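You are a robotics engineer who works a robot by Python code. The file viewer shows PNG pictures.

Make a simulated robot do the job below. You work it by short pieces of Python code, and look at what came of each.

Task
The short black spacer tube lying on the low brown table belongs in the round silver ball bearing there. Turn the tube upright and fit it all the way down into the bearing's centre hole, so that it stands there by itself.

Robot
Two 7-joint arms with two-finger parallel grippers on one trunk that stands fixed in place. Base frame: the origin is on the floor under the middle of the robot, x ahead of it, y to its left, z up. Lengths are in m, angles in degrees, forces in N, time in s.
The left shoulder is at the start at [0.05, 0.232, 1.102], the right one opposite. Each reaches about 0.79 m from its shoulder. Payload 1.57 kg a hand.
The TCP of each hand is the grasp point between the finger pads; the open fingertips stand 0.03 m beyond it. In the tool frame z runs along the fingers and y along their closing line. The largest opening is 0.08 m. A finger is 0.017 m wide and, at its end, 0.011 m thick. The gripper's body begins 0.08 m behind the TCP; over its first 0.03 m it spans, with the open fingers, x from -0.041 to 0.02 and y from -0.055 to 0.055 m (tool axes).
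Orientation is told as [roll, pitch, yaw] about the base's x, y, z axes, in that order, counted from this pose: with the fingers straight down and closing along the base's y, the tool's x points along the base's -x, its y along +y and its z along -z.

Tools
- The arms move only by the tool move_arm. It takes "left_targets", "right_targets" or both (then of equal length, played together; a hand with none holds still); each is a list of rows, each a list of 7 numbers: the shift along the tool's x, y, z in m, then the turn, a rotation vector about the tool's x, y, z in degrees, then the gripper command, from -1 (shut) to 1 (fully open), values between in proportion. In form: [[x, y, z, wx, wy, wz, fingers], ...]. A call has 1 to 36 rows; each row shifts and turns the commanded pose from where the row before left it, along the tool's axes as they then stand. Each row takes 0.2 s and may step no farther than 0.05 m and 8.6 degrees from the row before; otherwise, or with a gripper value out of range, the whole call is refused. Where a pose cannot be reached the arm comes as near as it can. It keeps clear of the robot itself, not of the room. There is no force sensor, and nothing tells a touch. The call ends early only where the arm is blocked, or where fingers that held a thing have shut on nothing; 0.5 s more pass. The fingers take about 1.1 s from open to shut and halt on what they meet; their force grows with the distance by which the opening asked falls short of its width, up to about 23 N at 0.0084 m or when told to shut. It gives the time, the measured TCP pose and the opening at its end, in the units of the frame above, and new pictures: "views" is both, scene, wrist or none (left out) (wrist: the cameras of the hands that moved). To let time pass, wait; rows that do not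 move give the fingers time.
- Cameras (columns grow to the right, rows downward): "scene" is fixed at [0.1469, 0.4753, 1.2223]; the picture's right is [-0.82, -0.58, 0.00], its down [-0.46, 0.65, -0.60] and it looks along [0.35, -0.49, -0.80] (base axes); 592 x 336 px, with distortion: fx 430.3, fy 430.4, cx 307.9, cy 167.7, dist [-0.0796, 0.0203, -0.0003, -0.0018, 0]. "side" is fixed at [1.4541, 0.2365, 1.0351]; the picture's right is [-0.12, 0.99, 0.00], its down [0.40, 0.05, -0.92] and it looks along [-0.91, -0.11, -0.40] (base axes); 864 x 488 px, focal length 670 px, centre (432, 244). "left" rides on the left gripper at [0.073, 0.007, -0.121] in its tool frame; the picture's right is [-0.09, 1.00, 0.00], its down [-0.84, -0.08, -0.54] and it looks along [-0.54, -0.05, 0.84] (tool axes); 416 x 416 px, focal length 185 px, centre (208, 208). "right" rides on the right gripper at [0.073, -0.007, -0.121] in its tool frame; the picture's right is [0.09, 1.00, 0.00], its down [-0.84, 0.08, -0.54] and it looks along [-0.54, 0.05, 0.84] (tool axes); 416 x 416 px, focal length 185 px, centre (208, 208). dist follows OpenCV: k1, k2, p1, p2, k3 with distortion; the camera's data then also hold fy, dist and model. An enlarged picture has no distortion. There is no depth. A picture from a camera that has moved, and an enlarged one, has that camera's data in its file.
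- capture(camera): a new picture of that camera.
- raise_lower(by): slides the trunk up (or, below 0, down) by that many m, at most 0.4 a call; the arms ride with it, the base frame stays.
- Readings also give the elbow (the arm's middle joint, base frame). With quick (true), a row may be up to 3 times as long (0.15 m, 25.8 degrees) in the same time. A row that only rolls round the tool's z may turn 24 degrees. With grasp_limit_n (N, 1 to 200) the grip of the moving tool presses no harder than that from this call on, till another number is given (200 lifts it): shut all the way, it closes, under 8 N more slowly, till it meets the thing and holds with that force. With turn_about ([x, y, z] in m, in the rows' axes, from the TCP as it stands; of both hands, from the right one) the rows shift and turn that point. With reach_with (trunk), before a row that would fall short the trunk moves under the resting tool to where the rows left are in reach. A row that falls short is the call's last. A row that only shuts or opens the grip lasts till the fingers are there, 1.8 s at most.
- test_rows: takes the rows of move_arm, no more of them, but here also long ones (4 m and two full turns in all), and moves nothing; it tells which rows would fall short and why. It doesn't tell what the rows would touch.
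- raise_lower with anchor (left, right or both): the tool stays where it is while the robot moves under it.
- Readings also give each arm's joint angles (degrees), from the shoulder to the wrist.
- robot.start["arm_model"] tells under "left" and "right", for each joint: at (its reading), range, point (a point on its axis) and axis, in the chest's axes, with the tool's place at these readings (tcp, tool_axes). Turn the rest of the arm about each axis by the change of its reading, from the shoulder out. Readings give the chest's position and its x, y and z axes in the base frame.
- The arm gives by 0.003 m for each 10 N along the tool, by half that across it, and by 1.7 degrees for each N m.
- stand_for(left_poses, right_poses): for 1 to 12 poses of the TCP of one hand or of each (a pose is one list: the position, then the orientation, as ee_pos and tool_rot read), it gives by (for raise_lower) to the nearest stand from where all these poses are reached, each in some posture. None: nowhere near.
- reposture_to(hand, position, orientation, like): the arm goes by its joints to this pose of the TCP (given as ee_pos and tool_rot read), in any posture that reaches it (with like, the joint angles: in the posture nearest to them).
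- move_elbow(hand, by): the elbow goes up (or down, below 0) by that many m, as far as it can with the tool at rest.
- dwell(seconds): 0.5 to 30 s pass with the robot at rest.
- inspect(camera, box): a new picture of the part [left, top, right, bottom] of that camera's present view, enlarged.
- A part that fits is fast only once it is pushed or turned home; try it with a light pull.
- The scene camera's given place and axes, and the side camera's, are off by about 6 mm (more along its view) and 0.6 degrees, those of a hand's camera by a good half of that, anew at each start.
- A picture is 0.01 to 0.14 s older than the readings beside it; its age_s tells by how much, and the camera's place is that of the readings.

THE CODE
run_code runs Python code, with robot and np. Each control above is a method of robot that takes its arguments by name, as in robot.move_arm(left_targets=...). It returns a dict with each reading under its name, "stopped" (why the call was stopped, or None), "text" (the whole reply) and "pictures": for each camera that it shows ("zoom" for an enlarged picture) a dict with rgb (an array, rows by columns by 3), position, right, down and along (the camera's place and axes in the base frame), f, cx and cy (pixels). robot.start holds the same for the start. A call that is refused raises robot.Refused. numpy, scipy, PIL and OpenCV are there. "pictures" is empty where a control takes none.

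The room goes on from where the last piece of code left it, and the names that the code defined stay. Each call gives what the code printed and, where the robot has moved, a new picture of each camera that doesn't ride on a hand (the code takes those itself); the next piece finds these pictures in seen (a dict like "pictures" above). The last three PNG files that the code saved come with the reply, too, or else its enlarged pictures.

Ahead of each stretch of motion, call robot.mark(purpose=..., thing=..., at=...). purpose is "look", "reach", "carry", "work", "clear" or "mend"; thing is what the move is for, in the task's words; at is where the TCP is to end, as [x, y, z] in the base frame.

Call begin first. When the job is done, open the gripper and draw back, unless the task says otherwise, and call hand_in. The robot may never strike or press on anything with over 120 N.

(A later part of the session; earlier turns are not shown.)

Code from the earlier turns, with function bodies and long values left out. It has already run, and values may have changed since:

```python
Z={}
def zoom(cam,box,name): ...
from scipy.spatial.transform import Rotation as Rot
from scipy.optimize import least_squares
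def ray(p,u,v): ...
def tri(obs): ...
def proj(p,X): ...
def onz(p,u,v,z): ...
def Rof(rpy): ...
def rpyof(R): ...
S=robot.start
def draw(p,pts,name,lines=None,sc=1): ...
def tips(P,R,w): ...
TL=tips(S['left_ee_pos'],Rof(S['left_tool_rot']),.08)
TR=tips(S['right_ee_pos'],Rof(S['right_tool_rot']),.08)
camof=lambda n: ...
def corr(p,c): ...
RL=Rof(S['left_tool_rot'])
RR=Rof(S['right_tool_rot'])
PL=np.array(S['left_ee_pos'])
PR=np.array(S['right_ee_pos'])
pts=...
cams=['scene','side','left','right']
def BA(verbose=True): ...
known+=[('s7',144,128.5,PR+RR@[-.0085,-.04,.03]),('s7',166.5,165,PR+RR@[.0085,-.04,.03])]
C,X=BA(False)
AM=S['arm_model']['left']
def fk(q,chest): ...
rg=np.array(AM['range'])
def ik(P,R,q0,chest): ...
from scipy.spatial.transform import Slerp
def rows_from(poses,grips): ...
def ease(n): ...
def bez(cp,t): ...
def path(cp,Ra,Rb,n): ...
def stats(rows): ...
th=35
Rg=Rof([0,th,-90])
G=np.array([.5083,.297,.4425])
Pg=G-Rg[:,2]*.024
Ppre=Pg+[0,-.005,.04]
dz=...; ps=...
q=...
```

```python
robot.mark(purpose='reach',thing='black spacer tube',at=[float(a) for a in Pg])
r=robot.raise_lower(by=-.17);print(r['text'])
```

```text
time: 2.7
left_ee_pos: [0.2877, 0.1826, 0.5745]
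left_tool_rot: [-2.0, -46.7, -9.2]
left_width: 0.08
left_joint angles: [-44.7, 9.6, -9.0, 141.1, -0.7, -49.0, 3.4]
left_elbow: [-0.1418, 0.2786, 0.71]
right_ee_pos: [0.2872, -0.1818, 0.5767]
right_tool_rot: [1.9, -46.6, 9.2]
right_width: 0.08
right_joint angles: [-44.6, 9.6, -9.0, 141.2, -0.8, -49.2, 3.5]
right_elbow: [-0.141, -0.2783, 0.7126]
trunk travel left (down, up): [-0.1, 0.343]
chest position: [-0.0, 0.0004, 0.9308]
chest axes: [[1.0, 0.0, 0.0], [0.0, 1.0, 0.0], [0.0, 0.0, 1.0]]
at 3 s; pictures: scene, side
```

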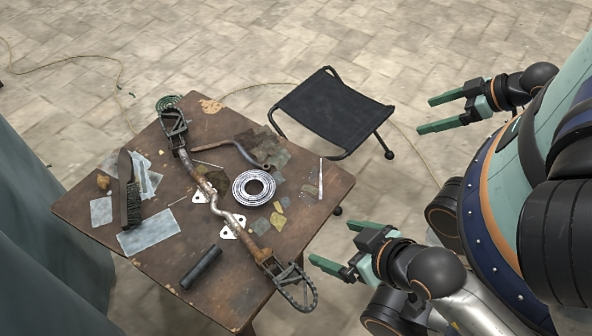

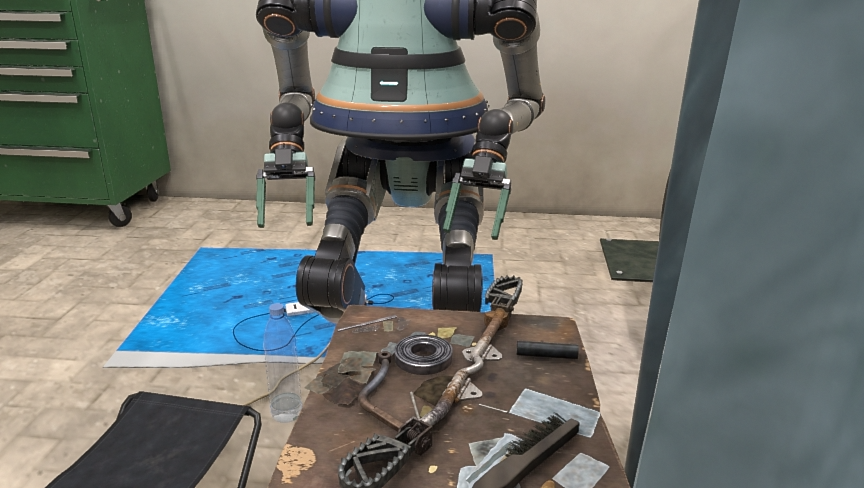

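```python
def cur(r): return np.array(r['left_ee_pos']),Rof(r['left_tool_rot'])
P0,Rc=cur(r)
ps=path([P0,Ppre+[-.04,-.03,.06],Ppre],Rc,Rg,17)
rows=rows_from(ps,[float(g) for g in np.maximum(.25,np.linspace(.9,-.3,17))]);stats(rows)
t=robot.test_rows(left_targets=rows)['text'];print(t)
if 'every row' in t:
    r=robot.move_arm(left_targets=rows,views='wrist');print(r['text'])
    Z['left1']=r['pictures']['left']
    P1,R1=cur(r);T1=tips(P1,R1,r['left_width'])
    zoom('side',[470,290,614,371],'d9');zoom('scene',[152,230,270,296],'s9')
    draw(corr(Z['left1'],C['left']),T1+[X['tA'],X['tB'],X['dot']],'l1o',sc=2)
    draw(corr(Z['d9'],C['side']),T1+[X['tA'],X['tB']],'d9')
    draw(corr(Z['s9'],C['scene']),T1+[X['tA'],X['tB']],'s9',sc=2)
```

```text
max step 0.0238 7.3
every row is in reach
time: 6.4
left_ee_pos: [0.5071, 0.2774, 0.5024]
left_tool_rot: [0.0, 35.2, -90.1]
left_width: 0.0489
left_joint angles: [43.5, 13.5, -51.0, 56.1, 10.1, -99.6, -60.3]
left_elbow: [0.26, 0.2831, 0.7267]
right_ee_pos: [0.2871, -0.1808, 0.5754]
right_tool_rot: [1.9, -46.6, 9.2]
right_width: 0.08
right_joint angles: [-44.6, 9.5, -9.1, 141.1, -0.8, -49.1, 3.5]
right_elbow: [-0.141, -0.2783, 0.7126]
left joints allow a turn about the tool's z of: [130.0, -210.0]
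trunk travel left (down, up): [-0.1, 0.343]
chest position: [-0.0, 0.0004, 0.9308]
chest axes: [[1.0, 0.0, 0.0], [0.0, 1.0, 0.0], [0.0, 0.0, 1.0]]
d9 (488, 864, 3) {'position': array([1.4541, 0.2365, 1.0351]), 'right': array([-0.1189,  0.9929,  0.    ]), 'down': array([ 0.3994,  0.0478, -0.9155]), 'along': array([-0.909 , -0.1089, -0.4023]), 'f': 4022.3, 'cx': -228.0, 'cy': -275.0, 'age_s': 0.02}
s9 (335, 592, 3) {'position': array([0.1469, 0.4753, 1.2223]), 'right': array([-0.8164, -0.5775,  0.    ]), 'down': array([-0.4617,  0.6527, -0.6007]), 'along': array([ 0.3469, -0.4904, -0.7995]), 'f': 2117.0, 'cx': 778.5, 'cy': -307.0, 'age_s': 0.031}
at 6 s; pictures: scene, side, l1o.png, d9.png, s9.png
```

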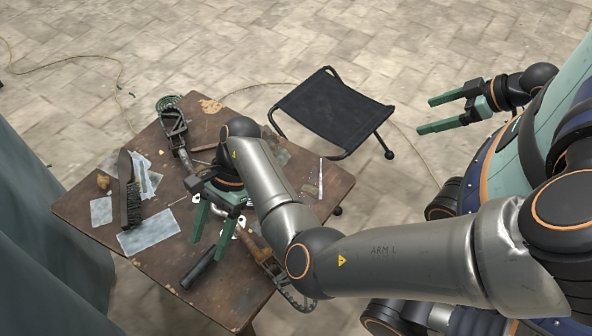

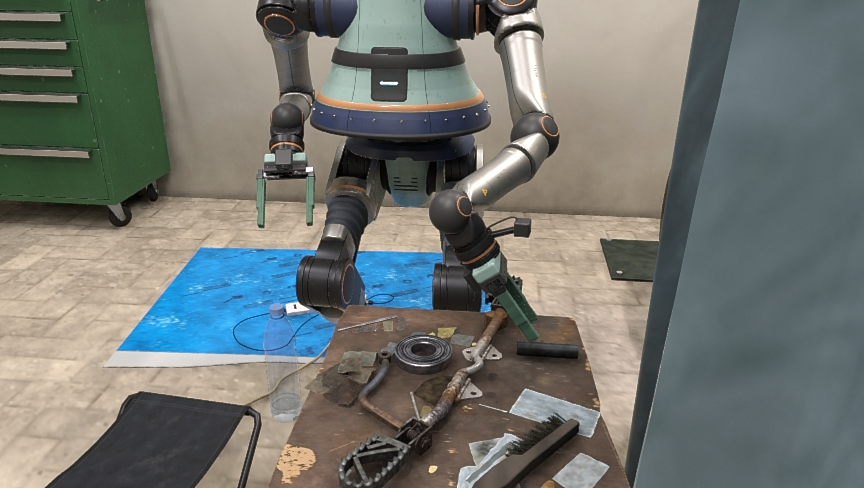

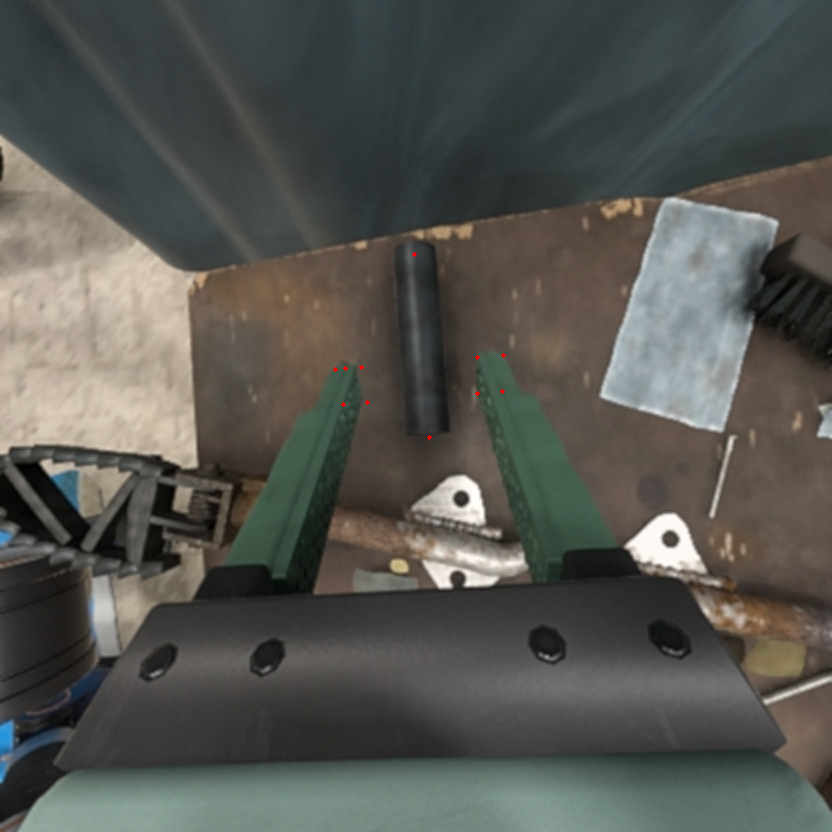

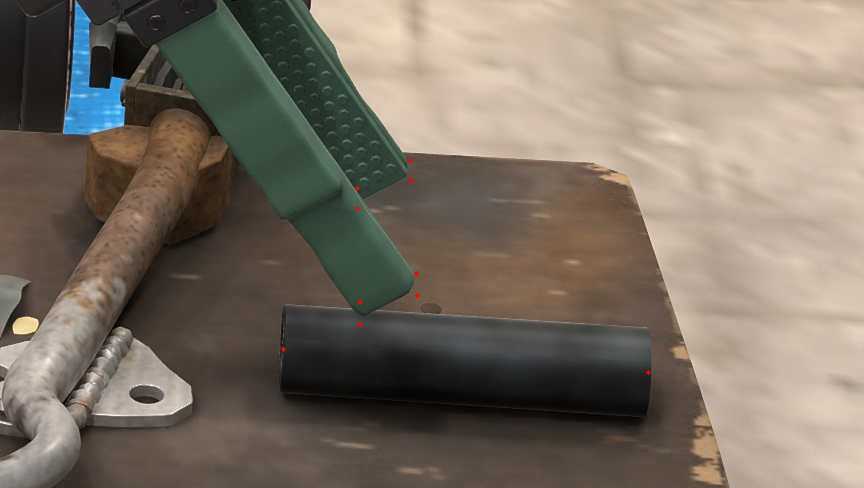

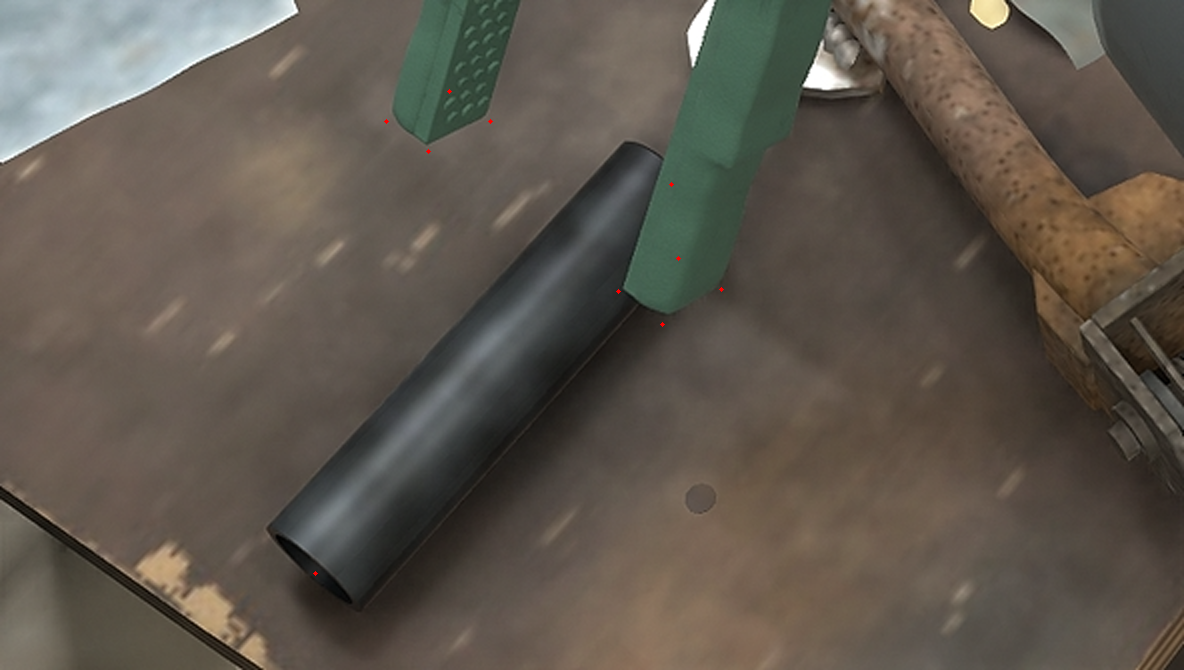

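```python
Pc=(Ppre+2*P1)/3
G=np.array([.5082,.301,.4423]);Pg=G-Rg[:,2]*.024
robot.mark(purpose='reach',thing='black spacer tube',at=[float(a) for a in Pg])
ps=[(Pc+(Pg-Pc)*t,Rg) for t in(0,.3,.62,.87,1,1)]
rows=rows_from(ps,[.25]*4+[-1])
r=robot.move_arm(left_targets=rows,views='wrist');print(r['text'])
P2,R2=cur(r);T2=tips(P2,R2,r['left_width'])
zoom('side',[470,290,614,371],'d10');zoom('scene',[152,230,270,296],'s10');zoom('left',[130,60,290,220],'l10')
draw(corr(Z['d10'],C['side']),T2+[X['tA'],X['tB']],'d10')
```

```text
time: 8.3
left_ee_pos: [0.5074, 0.2861, 0.4617]
left_tool_rot: [0.1, 35.0, -90.1]
left_width: 0.0235
left_joint angles: [43.2, 10.7, -51.7, 45.5, 9.1, -90.8, -59.9]
left_elbow: [0.2584, 0.2713, 0.727]
right_ee_pos: [0.2871, -0.1808, 0.5754]
right_tool_rot: [1.9, -46.6, 9.2]
right_width: 0.08
right_joint angles: [-44.6, 9.5, -9.1, 141.1, -0.8, -49.1, 3.5]
right_elbow: [-0.141, -0.2783, 0.7126]
left joints allow a turn about the tool's z of: [120.0, -250.0]
trunk travel left (down, up): [-0.1, 0.343]
chest position: [-0.0, 0.0004, 0.9308]
chest axes: [[1.0, 0.0, 0.0], [0.0, 1.0, 0.0], [0.0, 0.0, 1.0]]
d10 (488, 864, 3) {'position': array([1.4541, 0.2365, 1.0351]), 'right': array([-0.1189,  0.9929,  0.    ]), 'down': array([ 0.3994,  0.0478, -0.9155]), 'along': array([-0.909 , -0.1089, -0.4023]), 'f': 4022.3, 'cx': -228.0, 'cy': -275.0, 'age_s': 0.02}
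s10 (335, 592, 3) {'position': array([0.1469, 0.4753, 1.2223]), 'right': array([-0.8164, -0.5775,  0.    ]), 'down': array([-0.4617,  0.6527, -0.6007]), 'along': array([ 0.3469, -0.4904, -0.7995]), 'f': 2117.0, 'cx': 778.5, 'cy': -307.0, 'age_s': 0.03}
l10 (416, 416, 3) {'position': array([0.5129, 0.2762, 0.6031]), 'right': array([ 0.9957, -0.0762, -0.0526]), 'down': array([-0.0781, -0.9963, -0.0359]), 'along': array([-0.0496,  0.0398, -0.998 ]), 'f': 482.0, 'cx': 202.8, 'cy': 384.8, 'age_s': 0.044}
at 8 s; pictures: scene, side, s10.png, l10.png, d10.png
```

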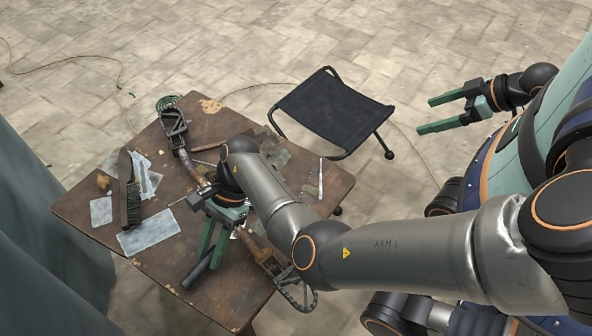

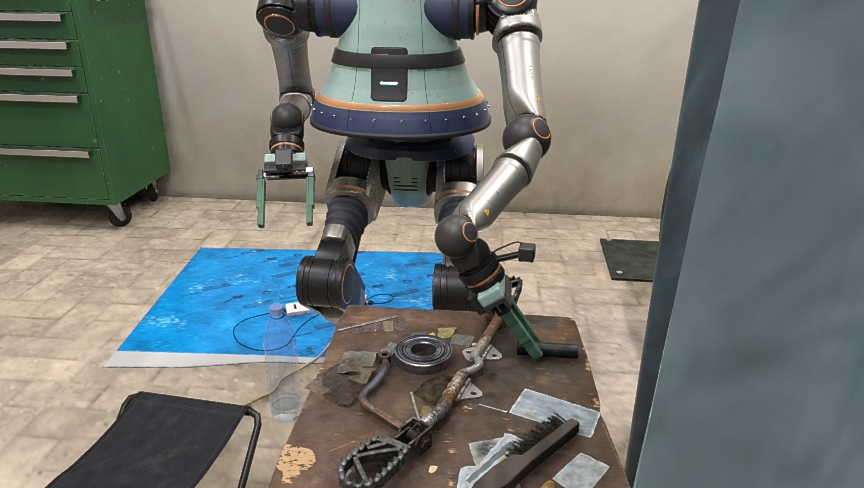

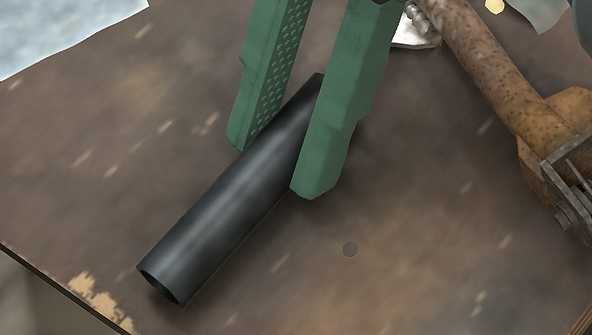

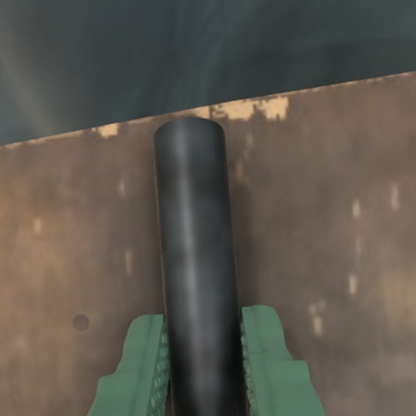

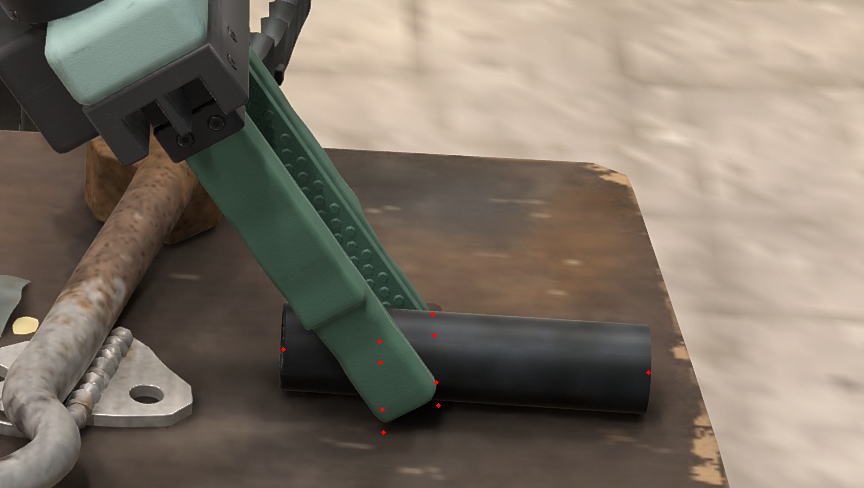

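```python
Pc=(Pg+P2)/2
sh=np.array([-.0012,0,0])
tA_t=Rg.T@(X['tA']+sh-Pc);tB_t=Rg.T@(X['tB']+sh-Pc);print(tA_t,tB_t)
ax_t=Rg.T@np.array([0,1.,0]);g_t=np.array([0,0,.024]);b_t=g_t+ax_t*.0666;print(b_t)
yawp=-12
Rp=Rof([0,th-90,yawp]);ZT=.4305
B=np.array([.5402,.1193,ZT])
Pp=B-Rp@b_t;Ph=Pp+[0,0,.035]
G0=Pc+Rg@g_t;G1=Ph+Rp@g_t
n=24;ps=[]
for t in ease(n):
    g=bez([G0,G0+[0,0,.13],G1+[-.02,.07,.06],G1],t)
    s=np.clip((t-.04)/.96,0,1);s=.65*s+.35*s*s*(3-2*s)
    R=Rof([0,th-90*s,-90+(yawp+90)*s]);ps.append((g-R@g_t,R))
q=np.array(r['left_joint angles'])
for p,R in ps:
    q,e=ik(p,R,q,np.array([0,0,.932]));print(p,'bottom',p+R@b_t,'cam',p+R@[.085,0,-.13],q.round(),round(e,1))
rows=rows_from(ps,[-1]*n);stats(rows)
print(robot.test_rows(left_targets=rows+rows_from([ps[-1],(Pp,Rp)],[-1]))['text'])
```

```text
[-0.0255 -0.0006  0.0061] [ 0.055  -0.0009  0.0618]
[0.0546 0.     0.0622]
[0.5078 0.2867 0.4618] bottom [0.5078 0.367  0.4422] cam [0.5078 0.2817 0.6171] [ 43.  11. -52.  45.   9. -91. -60.] 0.0
[0.5078 0.2866 0.4677] bottom [0.5078 0.367  0.448 ] cam [0.5078 0.2817 0.6229] [ 43.  11. -52.  47.   9. -92. -60.] 0.0
[0.5079 0.2861 0.479 ] bottom [0.5075 0.3664 0.4588] cam [0.508  0.2821 0.6342] [ 43.  13. -51.  50.  10. -94. -60.] 0.0
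[0.5087 0.2852 0.4954] bottom [0.5047 0.3642 0.471 ] cam [0.5085 0.2894 0.6506] [ 43.  14. -48.  54.  12. -98. -60.] 0.0
[0.5096 0.2833 0.5104] bottom [0.5017 0.3604 0.4814] cam [0.5083 0.2966 0.6652] [  44.   15.  -45.   57.   15. -100.  -60.] 0.0
[0.5106 0.2805 0.5242] bottom [0.4986 0.355  0.4902] cam [0.5069 0.3036 0.6777] [  44.   16.  -42.   60.   17. -102.  -58.] 0.0
[0.5115 0.2768 0.5366] bottom [0.4956 0.3479 0.4974] cam [0.504  0.3102 0.6881] [  44.   17.  -39.   62.   20. -104.  -57.] 0.0
[0.5123 0.2723 0.5476] bottom [0.4928 0.3392 0.5031] cam [0.4996 0.3159 0.6962] [  44.   17.  -35.   64.   22. -105.  -55.] 0.0
[0.5131 0.267  0.5573] bottom [0.4903 0.329  0.5074] cam [0.4934 0.3205 0.7018] [  43.   18.  -32.   66.   24. -106.  -52.] 0.0
[0.5137 0.261  0.5656] bottom [0.4883 0.3172 0.5105] cam [0.4854 0.3236 0.7049] [  42.   18.  -28.   69.   27. -106.  -49.] 0.0
[0.5141 0.2543 0.5725] bottom [0.487  0.3042 0.5124] cam [0.4759 0.3247 0.7056] [  40.   18.  -24.   72.   28. -106.  -46.] 0.0
[0.5144 0.2468 0.578 ] bottom [0.4866 0.2901 0.5132] cam [0.465  0.3236 0.7037] [  38.   18.  -20.   76.   30. -105.  -42.] 0.0
[0.5145 0.2387 0.5822] bottom [0.487  0.2751 0.5131] cam [0.4531 0.32   0.6994] [  35.   18.  -17.   80.   31. -103.  -38.] 0.0
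[0.5146 0.2299 0.5849] bottom [0.4885 0.2595 0.5122] cam [0.4407 0.3137 0.6929] [  32.   17.  -14.   84.   31. -101.  -34.] 0.0
[0.5145 0.2206 0.5864] bottom [0.4909 0.2435 0.5105] cam [0.4281 0.3047 0.6842] [ 28.  16. -11.  88.  31. -98. -30.] 0.0
[0.5145 0.2106 0.5865] bottom [0.4944 0.2275 0.5081] cam [0.416  0.2932 0.6737] [ 25.  15.  -9.  92.  30. -94. -27.] 0.0
[0.5146 0.2002 0.5854] bottom [0.4987 0.2117 0.505 ] cam [0.4047 0.2795 0.6614] [ 21.  13.  -8.  96.  28. -89. -24.] 0.0
[0.5148 0.1894 0.5831] bottom [0.5037 0.1962 0.5013] cam [0.3947 0.2637 0.6478] [ 17.  11.  -7.  99.  26. -84. -21.] 0.0
[0.5151 0.1783 0.5795] bottom [0.5093 0.1814 0.497 ] cam [0.3862 0.2465 0.633 ] [ 13.   9.  -7. 101.  22. -78. -18.] 0.0
[0.5157 0.1671 0.5748] bottom [0.5153 0.1673 0.4921] cam [0.3794 0.2283 0.6173] [ 10.   6.  -7. 102.  18. -72. -15.] 0.0
[0.5166 0.1558 0.5691] bottom [0.5216 0.1539 0.4865] cam [0.3744 0.2096 0.601 ] [  7.   3.  -7. 103.  14. -65. -13.] 0.0
[0.5177 0.1447 0.5623] bottom [0.5279 0.1415 0.4803] cam [0.3711 0.1909 0.5843] [  4.   0.  -8. 102.   9. -58. -11.] 0.0
[0.5192 0.1338 0.5546] bottom [0.5342 0.13   0.4733] cam [0.3694 0.1728 0.5675] [  2.  -3.  -8. 101.   4. -51.  -9.] 0.0
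[0.5204 0.1268 0.5489] bottom [0.5382 0.1228 0.4682] cam [0.3691 0.1612 0.5564] [  1.  -5.  -8.  99.   1. -47.  -7.] 0.0
[0.521  0.1234 0.5459] bottom [0.5402 0.1193 0.4655] cam [0.3691 0.1557 0.5508] [  0.  -6.  -8.  98.  -1. -45.  -7.] 0.0
max step 0.0164 6.62
every row is in reach
at 8 s; pictures: scene, side
```

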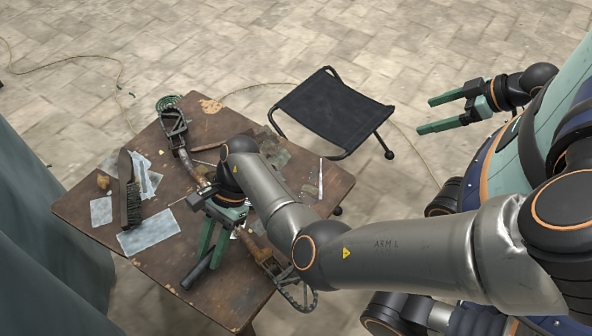

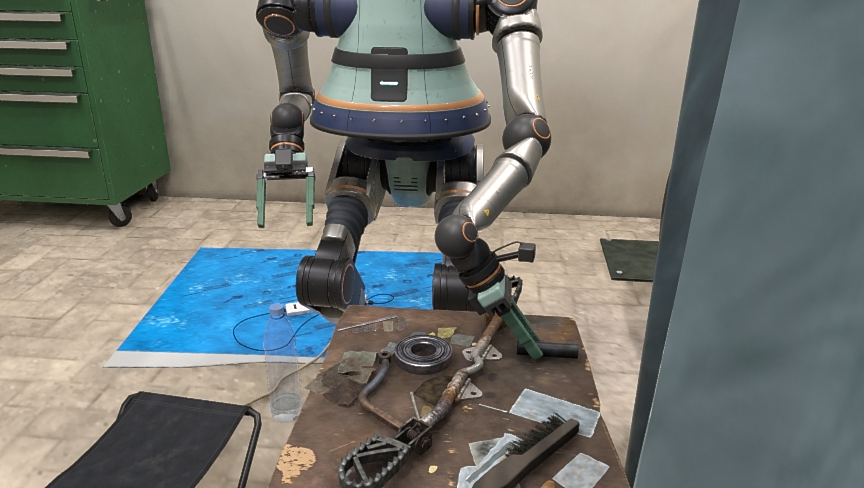

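```python
yawp=-18
Rp=Rof([0,th-90,yawp]);Pp=B-Rp@b_t;Ph=Pp+[0,0,.035];G1=Ph+Rp@g_t
n=21;ps=[]
for t in ease(n):
    g=bez([G0,G0+[0,0,.12],G1+[-.015,.06,.06],G1],t)
    s=np.clip((t-.04)/.96,0,1);s=.65*s+.35*s*s*(3-2*s)
    R=Rof([0,th-90*s,-90+(yawp+90)*s]);ps.append((g-R@g_t,R))
rows=rows_from(ps,[-1]*n);stats(rows)
t=robot.test_rows(left_targets=rows+rows_from([ps[-1],(Pp,Rp)],[-1]))['text'];print(t)
def circ(c,rad,ax=np.array([0,0,1.])):
    u=np.cross(ax,[1,0,0]);u/=np.linalg.norm(u);v=np.cross(ax,u)
    return [c+rad*(np.cos(a)*u+np.sin(a)*v) for a in np.linspace(0,2*np.pi,49)]
if 'every row' in t:
    robot.mark(purpose='carry',thing='black spacer tube',at=[float(a) for a in Pp])
    r=robot.move_arm(left_targets=rows,views='wrist');print(r['text'])
    P3,R3=cur(r)
    zoom('side',[330,265,530,378],'d11');zoom('left',[130,60,290,220],'l11')
    p=robot.capture(camera='right')['pictures']['right'];u=proj(p,B+[0,0,.06]);print(u)
    rbox=[int(u[0]-40),int(u[1]-40),int(u[0]+40),int(u[1]+40)]
    zoom('right',rbox,'r11')
```

```text
max step 0.0176 7.41
every row is in reach
time: 13.1
left_ee_pos: [0.5208, 0.1259, 0.5455]
left_tool_rot: [-0.1, -55.1, -17.9]
left_width: 0.0234
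left_joint angles: [1.1, -1.8, -8.3, 98.2, 9.9, -45.5, -13.9]
left_elbow: [0.076, 0.2213, 0.6372]
right_ee_pos: [0.2871, -0.1809, 0.5753]
right_tool_rot: [1.9, -46.6, 9.2]
right_width: 0.08
right_joint angles: [-44.6, 9.5, -9.1, 141.1, -0.8, -49.1, 3.5]
right_elbow: [-0.141, -0.2783, 0.7126]
left joints allow a turn about the tool's z of: [310.0, 0.0]
trunk travel left (down, up): [-0.1, 0.343]
chest position: [-0.0, 0.0004, 0.9308]
chest axes: [[1.0, 0.0, -0.0001], [0.0, 1.0, 0.0], [0.0001, 0.0, 1.0]]
d11 (488, 864, 3) {'position': array([1.4541, 0.2365, 1.0351]), 'right': array([-0.1189,  0.9929,  0.    ]), 'down': array([ 0.3994,  0.0478, -0.9155]), 'along': array([-0.909 , -0.1089, -0.4023]), 'f': 2895.1, 'cx': 440.6, 'cy': -90.7, 'age_s': 0.035}
l11 (416, 416, 3) {'position': array([0.3891, 0.1766, 0.5546]), 'right': array([0.3579, 0.9308, 0.0747]), 'down': array([ 0.0089, -0.0834,  0.9965]), 'along': array([ 0.9337, -0.3559, -0.0381]), 'f': 482.0, 'cx': 202.8, 'cy': 384.8, 'age_s': 0.026}
[299.787  201.2112]
r11 (416, 416, 3) {'position': array([ 0.1528, -0.2144,  0.6044]), 'right': array([-0.2469,  0.9681, -0.0429]), 'down': array([0.1696, 0.0867, 0.9817]), 'along': array([ 0.954 ,  0.2352, -0.1856]), 'f': 964.0, 'cx': -265.2, 'cy': 244.4, 'age_s': 0.039}
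at 13 s; pictures: scene, side, d11.png, l11.png, r11.png
```

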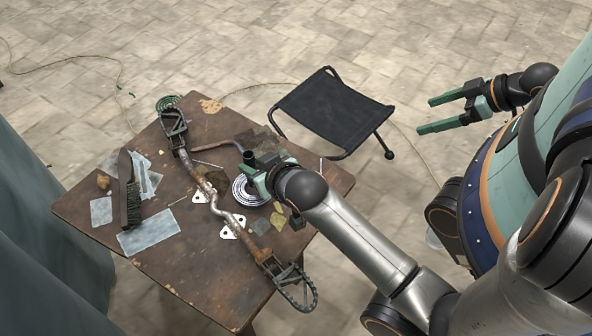

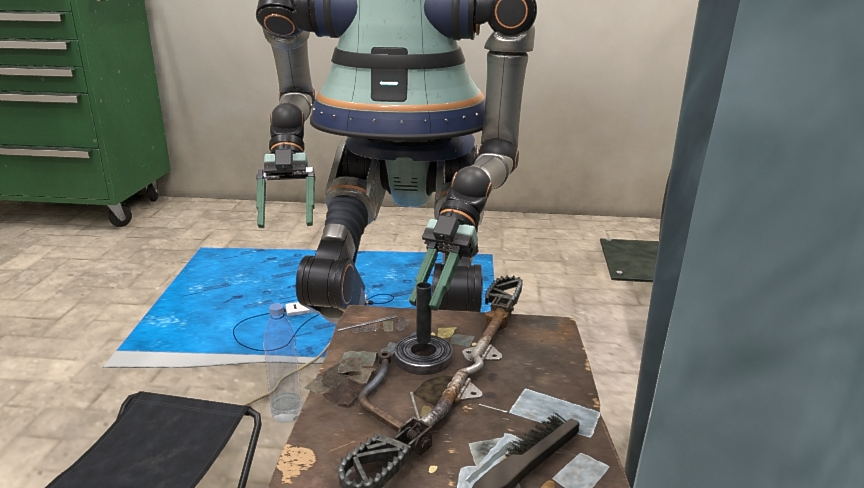

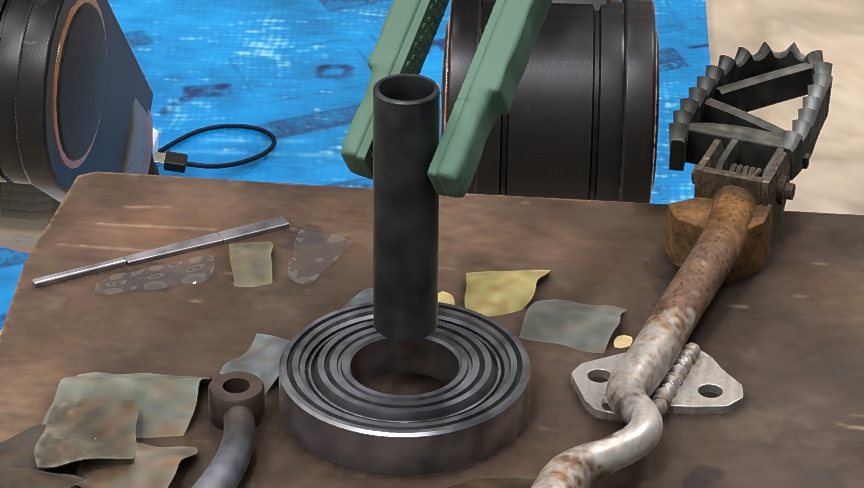

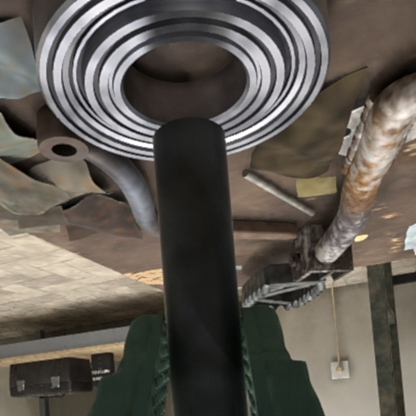

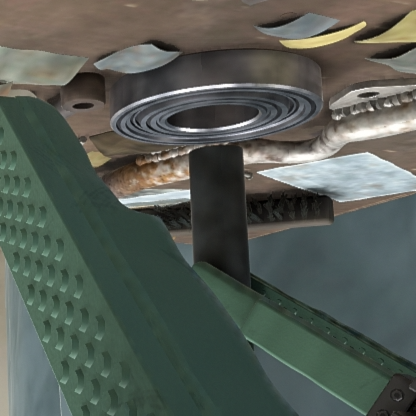

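```python
L=[circ(B+[0,0,.035],.012),circ(B+[0,0,.035+.098],.012),circ(X['bear'],.02)]
zoom('scene',[205,140,310,200],'s11')
draw(corr(Z['d11'],C['side']),[],'d11o',L)
draw(corr(Z['r11'],C['right']),[],'r11o',L,sc=2)
draw(corr(Z['s11'],C['scene']),[],'s11o',L,sc=2)
```

```text
s11 (335, 592, 3) {'position': array([0.1469, 0.4753, 1.2223]), 'right': array([-0.8164, -0.5775,  0.    ]), 'down': array([-0.4617,  0.6527, -0.6007]), 'along': array([ 0.3469, -0.4904, -0.7995]), 'f': 2392.9, 'cx': 577.1, 'cy': 154.3, 'age_s': 0.046}
at 13 s; pictures: d11o.png, r11o.png, s11o.png
```

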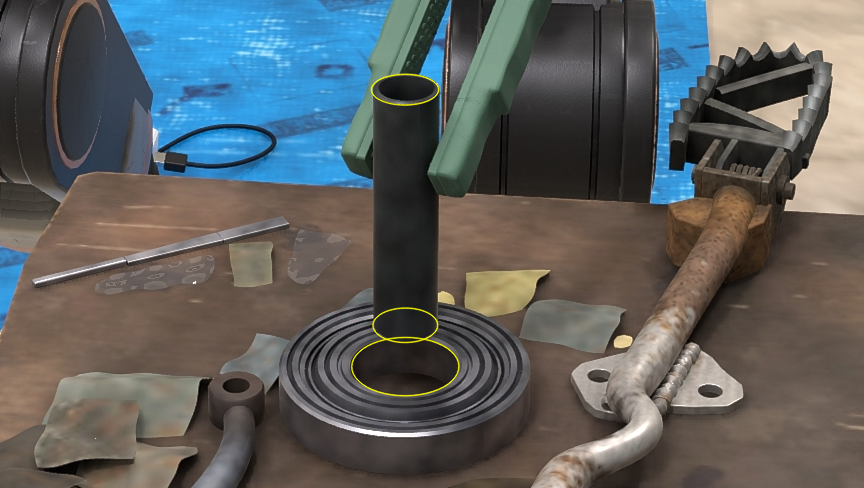

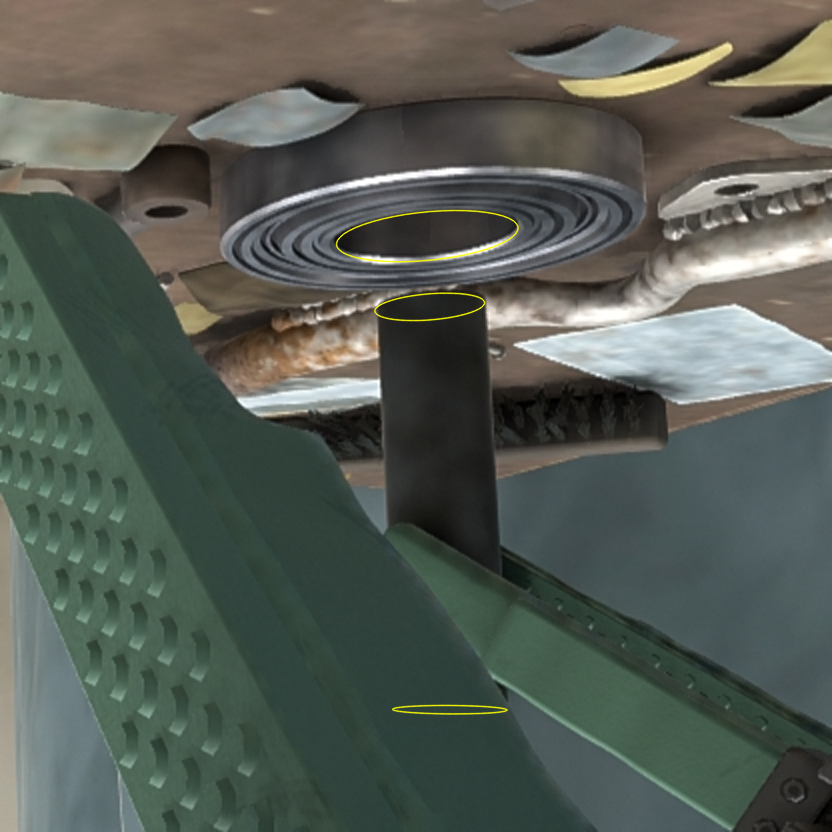

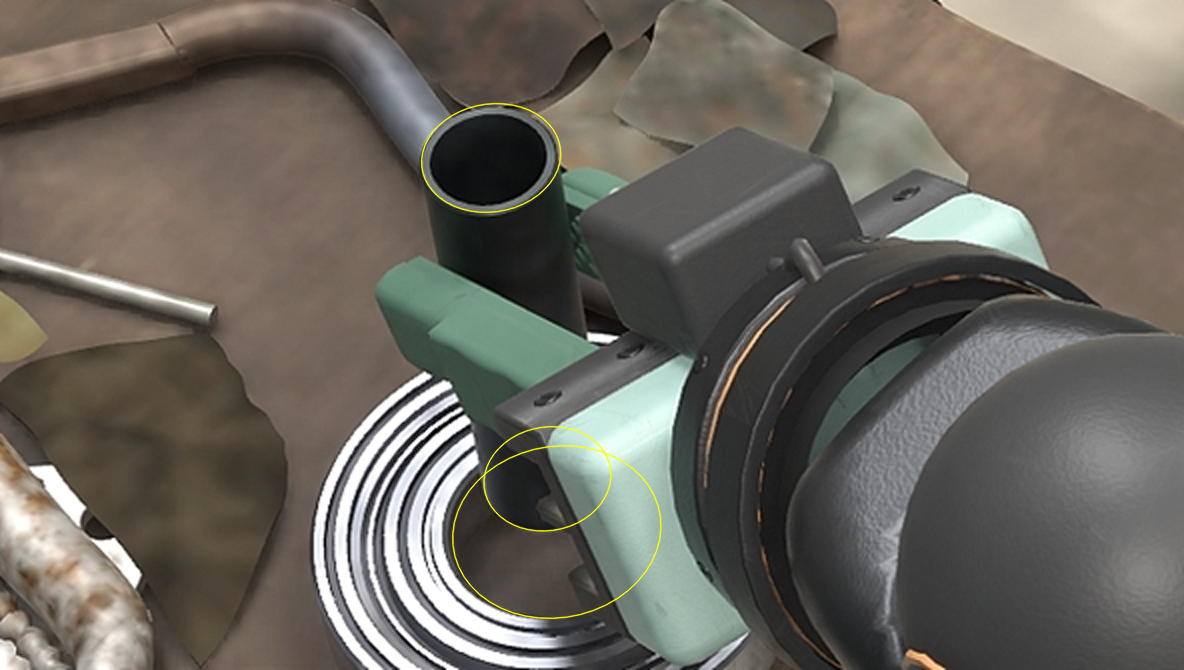

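```python
robot.mark(purpose='carry',thing='black spacer tube',at=[float(a) for a in Pp])
ps=[(Ph-[0,0,d],Rp) for d in(0,.007,.016,.024,.030,.0335,.0355)]
r=robot.move_arm(left_targets=rows_from(ps,[-1]*6));print(r['text'])
L=[circ(B,.012),circ(B+[0,0,.098],.012)]
zoom('side',[350,290,494,371],'d12');zoom('left',[130,60,290,220],'l12');zoom('right',rbox,'r12')
draw(corr(Z['d12'],C['side']),[],'d12o',L)
draw(corr(Z['r12'],C['right']),[],'r12o',L,sc=2)
draw(corr(Z['l12'],C['left']),[],'l12o',[],sc=2)
```

```text
time: 14.6
left_ee_pos: [0.5216, 0.1274, 0.511]
left_tool_rot: [-0.1, -55.2, -17.9]
left_width: 0.0234
left_joint angles: [1.1, -1.0, -8.8, 91.3, 11.5, -38.4, -15.0]
left_elbow: [0.0758, 0.224, 0.6351]
right_ee_pos: [0.2871, -0.1808, 0.5754]
right_tool_rot: [1.9, -46.6, 9.2]
right_width: 0.08
right_joint angles: [-44.6, 9.5, -9.1, 141.1, -0.8, -49.1, 3.5]
right_elbow: [-0.141, -0.2783, 0.7126]
left joints allow a turn about the tool's z of: [310.0, 0.0]
trunk travel left (down, up): [-0.1, 0.343]
chest position: [-0.0, 0.0004, 0.9308]
chest axes: [[1.0, 0.0, 0.0], [0.0, 1.0, 0.0], [0.0, 0.0, 1.0]]
d12 (488, 864, 3) {'position': array([1.4541, 0.2365, 1.0351]), 'right': array([-0.1189,  0.9929,  0.    ]), 'down': array([ 0.3994,  0.0478, -0.9155]), 'along': array([-0.909 , -0.1089, -0.4023]), 'f': 4022.3, 'cx': 492.0, 'cy': -275.0, 'age_s': 0.035}
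l12 (416, 416, 3) {'position': array([0.3894, 0.1763, 0.5188]), 'right': array([0.3597, 0.9301, 0.0749]), 'down': array([ 0.0067, -0.0828,  0.9965]), 'along': array([ 0.9331, -0.3579, -0.036 ]), 'f': 482.0, 'cx': 202.8, 'cy': 384.8, 'age_s': 0.026}
r12 (416, 416, 3) {'position': array([ 0.1528, -0.2144,  0.6045]), 'right': array([-0.247 ,  0.9681, -0.043 ]), 'down': array([0.1695, 0.0868, 0.9817]), 'along': array([ 0.954 ,  0.2353, -0.1855]), 'f': 964.0, 'cx': -265.2, 'cy': 244.4, 'age_s': 0.039}
at 15 s; pictures: scene, side, d12o.png, r12o.png, l12o.png
```

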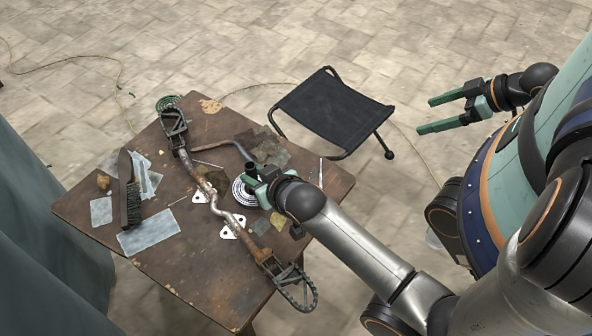

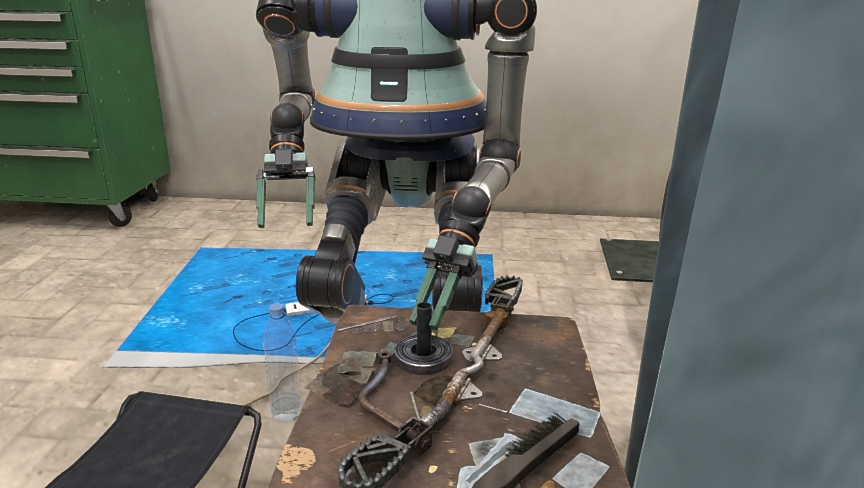

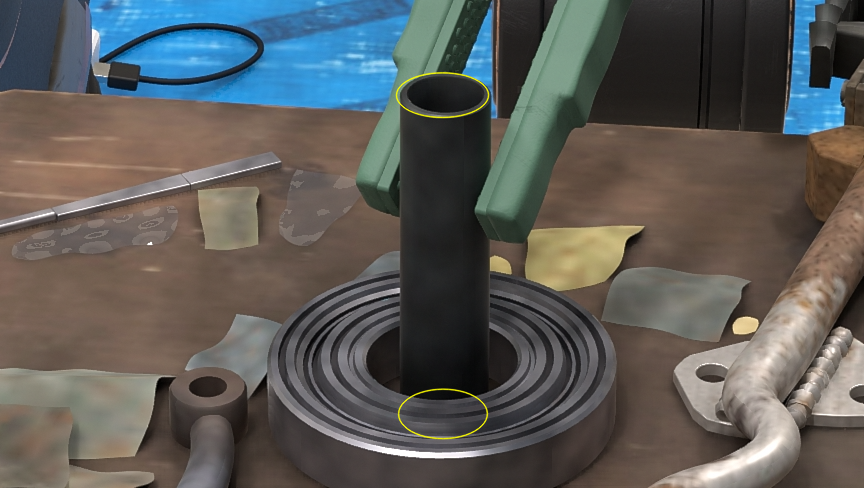

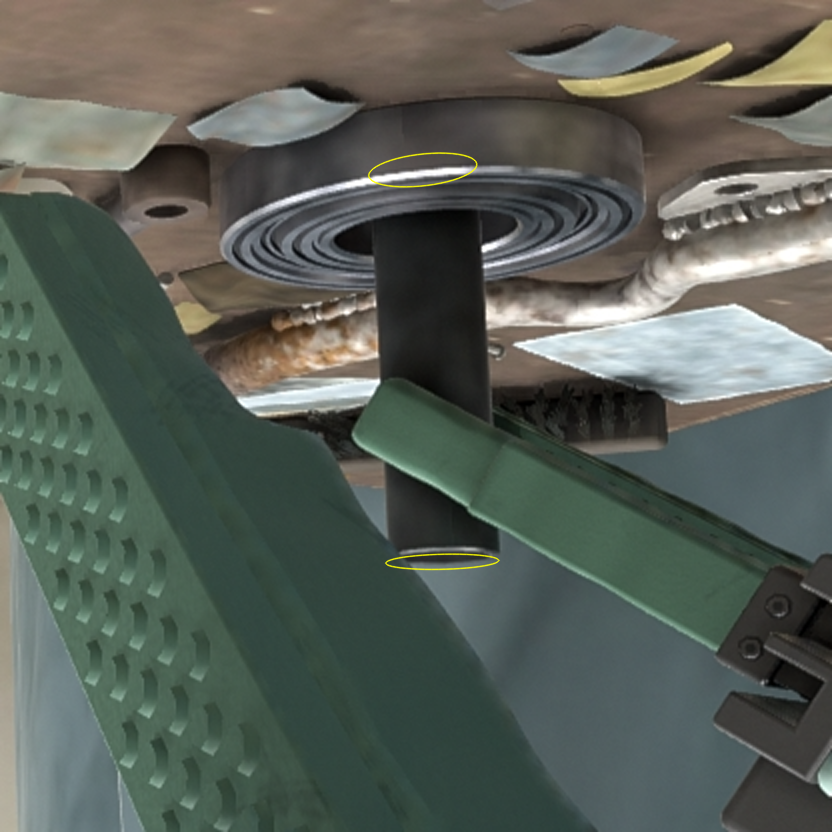

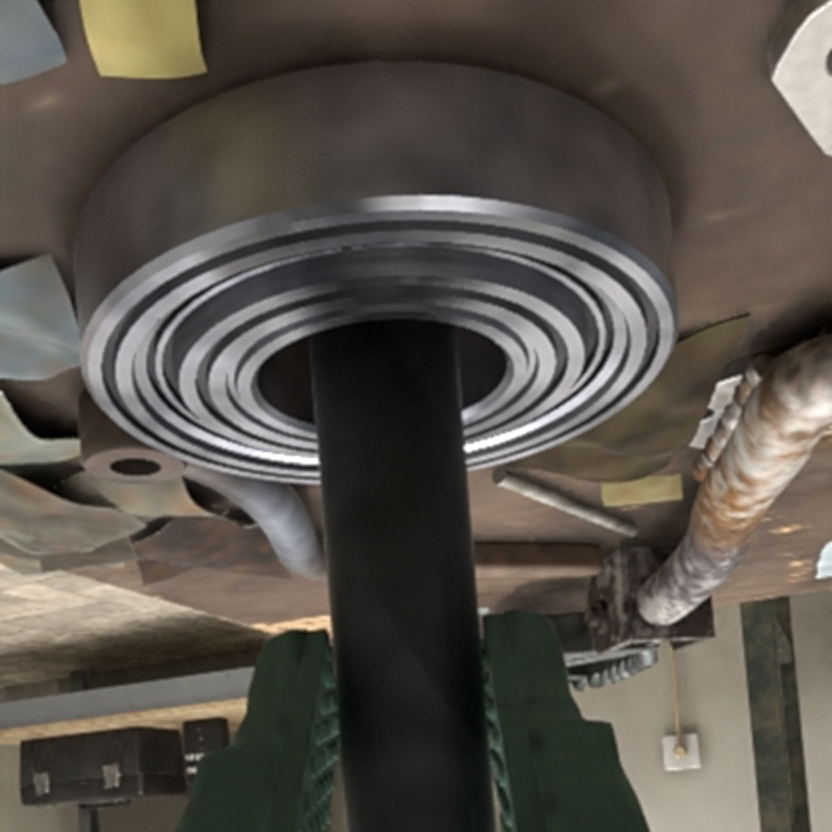

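```python
Pe=Pp-Rp[:,2]*.11+[0,0,.02]
robot.mark(purpose='clear',thing='black spacer tube',at=[float(a) for a in Pe])
ps=[(Pp,Rp)]*2+path([Pp,Pp-Rp[:,2]*.06,Pe],Rp,Rp,7)
rows=rows_from(ps,[-.3,.2,.6]+[1]*6);stats(rows)
t=robot.test_rows(left_targets=rows)['text'];print(t)
if 'every row' in t:
    r=robot.move_arm(left_targets=rows);print(r['text'])
    zoom('side',[350,290,494,371],'d13');zoom('scene',[205,152,310,212],'s13');zoom('left',[130,40,290,200],'l13')
    draw(corr(Z['d13'],C['side']),[],'d13o',L)
    draw(corr(Z['s13'],C['scene']),[],'s13o',L,sc=2)
```

```text
max step 0.0248 0.0
every row is in reach
time: 17.1
left_ee_pos: [0.4345, 0.1544, 0.5947]
left_tool_rot: [0.0, -55.1, -18.1]
left_width: 0.0801
left_joint angles: [-14.1, 1.7, -6.2, 123.1, 11.7, -54.8, -13.4]
left_elbow: [-0.001, 0.2377, 0.6402]
right_ee_pos: [0.2871, -0.1808, 0.5751]
right_tool_rot: [1.9, -46.6, 9.2]
right_width: 0.08
right_joint angles: [-44.6, 9.6, -9.1, 141.2, -0.8, -49.2, 3.5]
right_elbow: [-0.1393, -0.2796, 0.7115]
left joints allow a turn about the tool's z of: [300.0, -10.0]
trunk travel left (down, up): [-0.1, 0.343]
chest position: [0.0001, -0.0012, 0.9311]
chest axes: [[1.0, 0.0, 0.0001], [0.0, 1.0, 0.0], [-0.0001, 0.0, 1.0]]
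d13 (488, 864, 3) {'position': array([1.4541, 0.2365, 1.0351]), 'right': array([-0.1189,  0.9929,  0.    ]), 'down': array([ 0.3994,  0.0478, -0.9155]), 'along': array([-0.909 , -0.1089, -0.4023]), 'f': 4022.3, 'cx': 492.0, 'cy': -275.0, 'age_s': 0.018}
s13 (335, 592, 3) {'position': array([0.1469, 0.4753, 1.2223]), 'right': array([-0.8164, -0.5775,  0.    ]), 'down': array([-0.4617,  0.6527, -0.6007]), 'along': array([ 0.3469, -0.4904, -0.7995]), 'f': 2389.4, 'cx': 576.9, 'cy': 87.5, 'age_s': 0.028}
l13 (416, 416, 3) {'position': array([0.3035, 0.2038, 0.6025]), 'right': array([0.3601, 0.9297, 0.076 ]), 'down': array([ 0.0076, -0.0845,  0.9964]), 'along': array([ 0.9329, -0.3582, -0.0375]), 'f': 482.0, 'cx': 202.8, 'cy': 436.8, 'age_s': 0.042}
at 17 s; pictures: scene, side, l13.png, d13o.png, s13o.png
```

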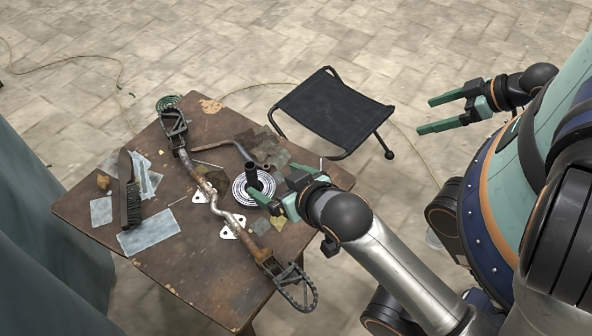

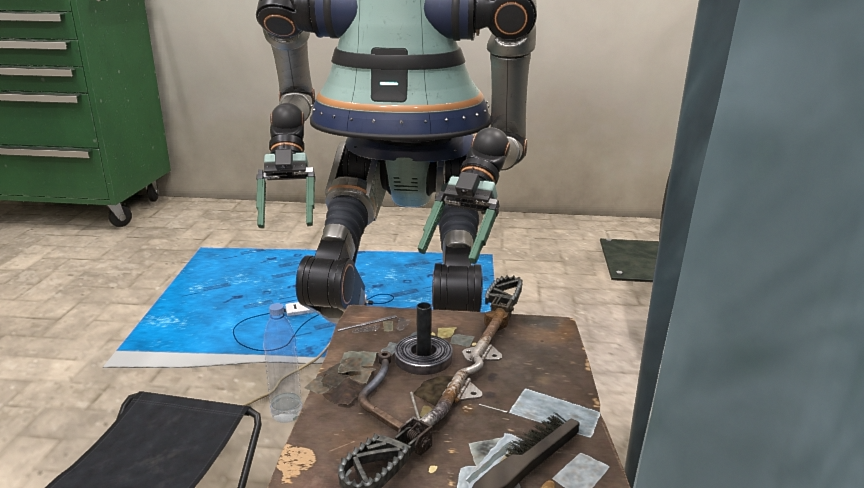

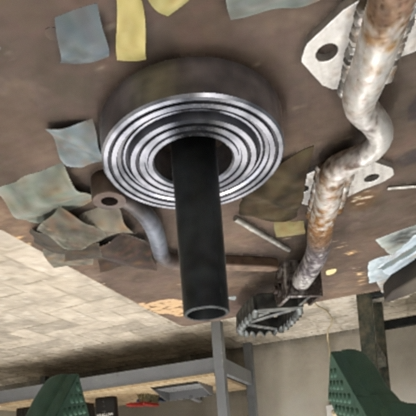

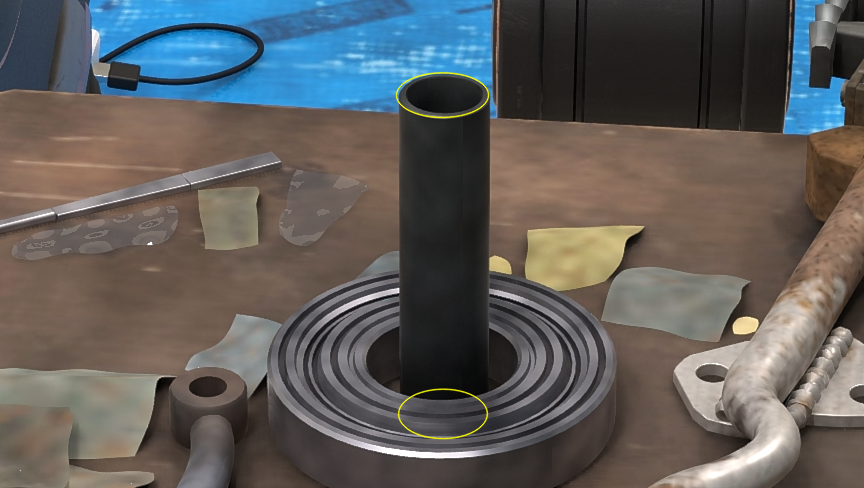

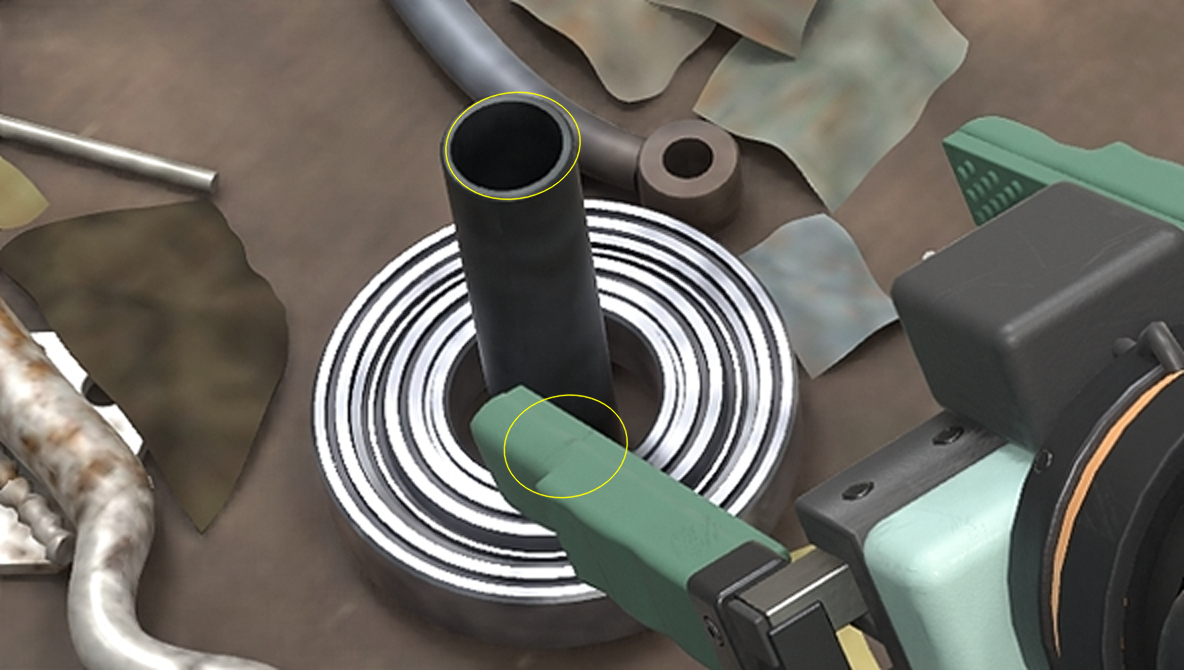

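Request:
hand_in()

```text
Handed in.
```

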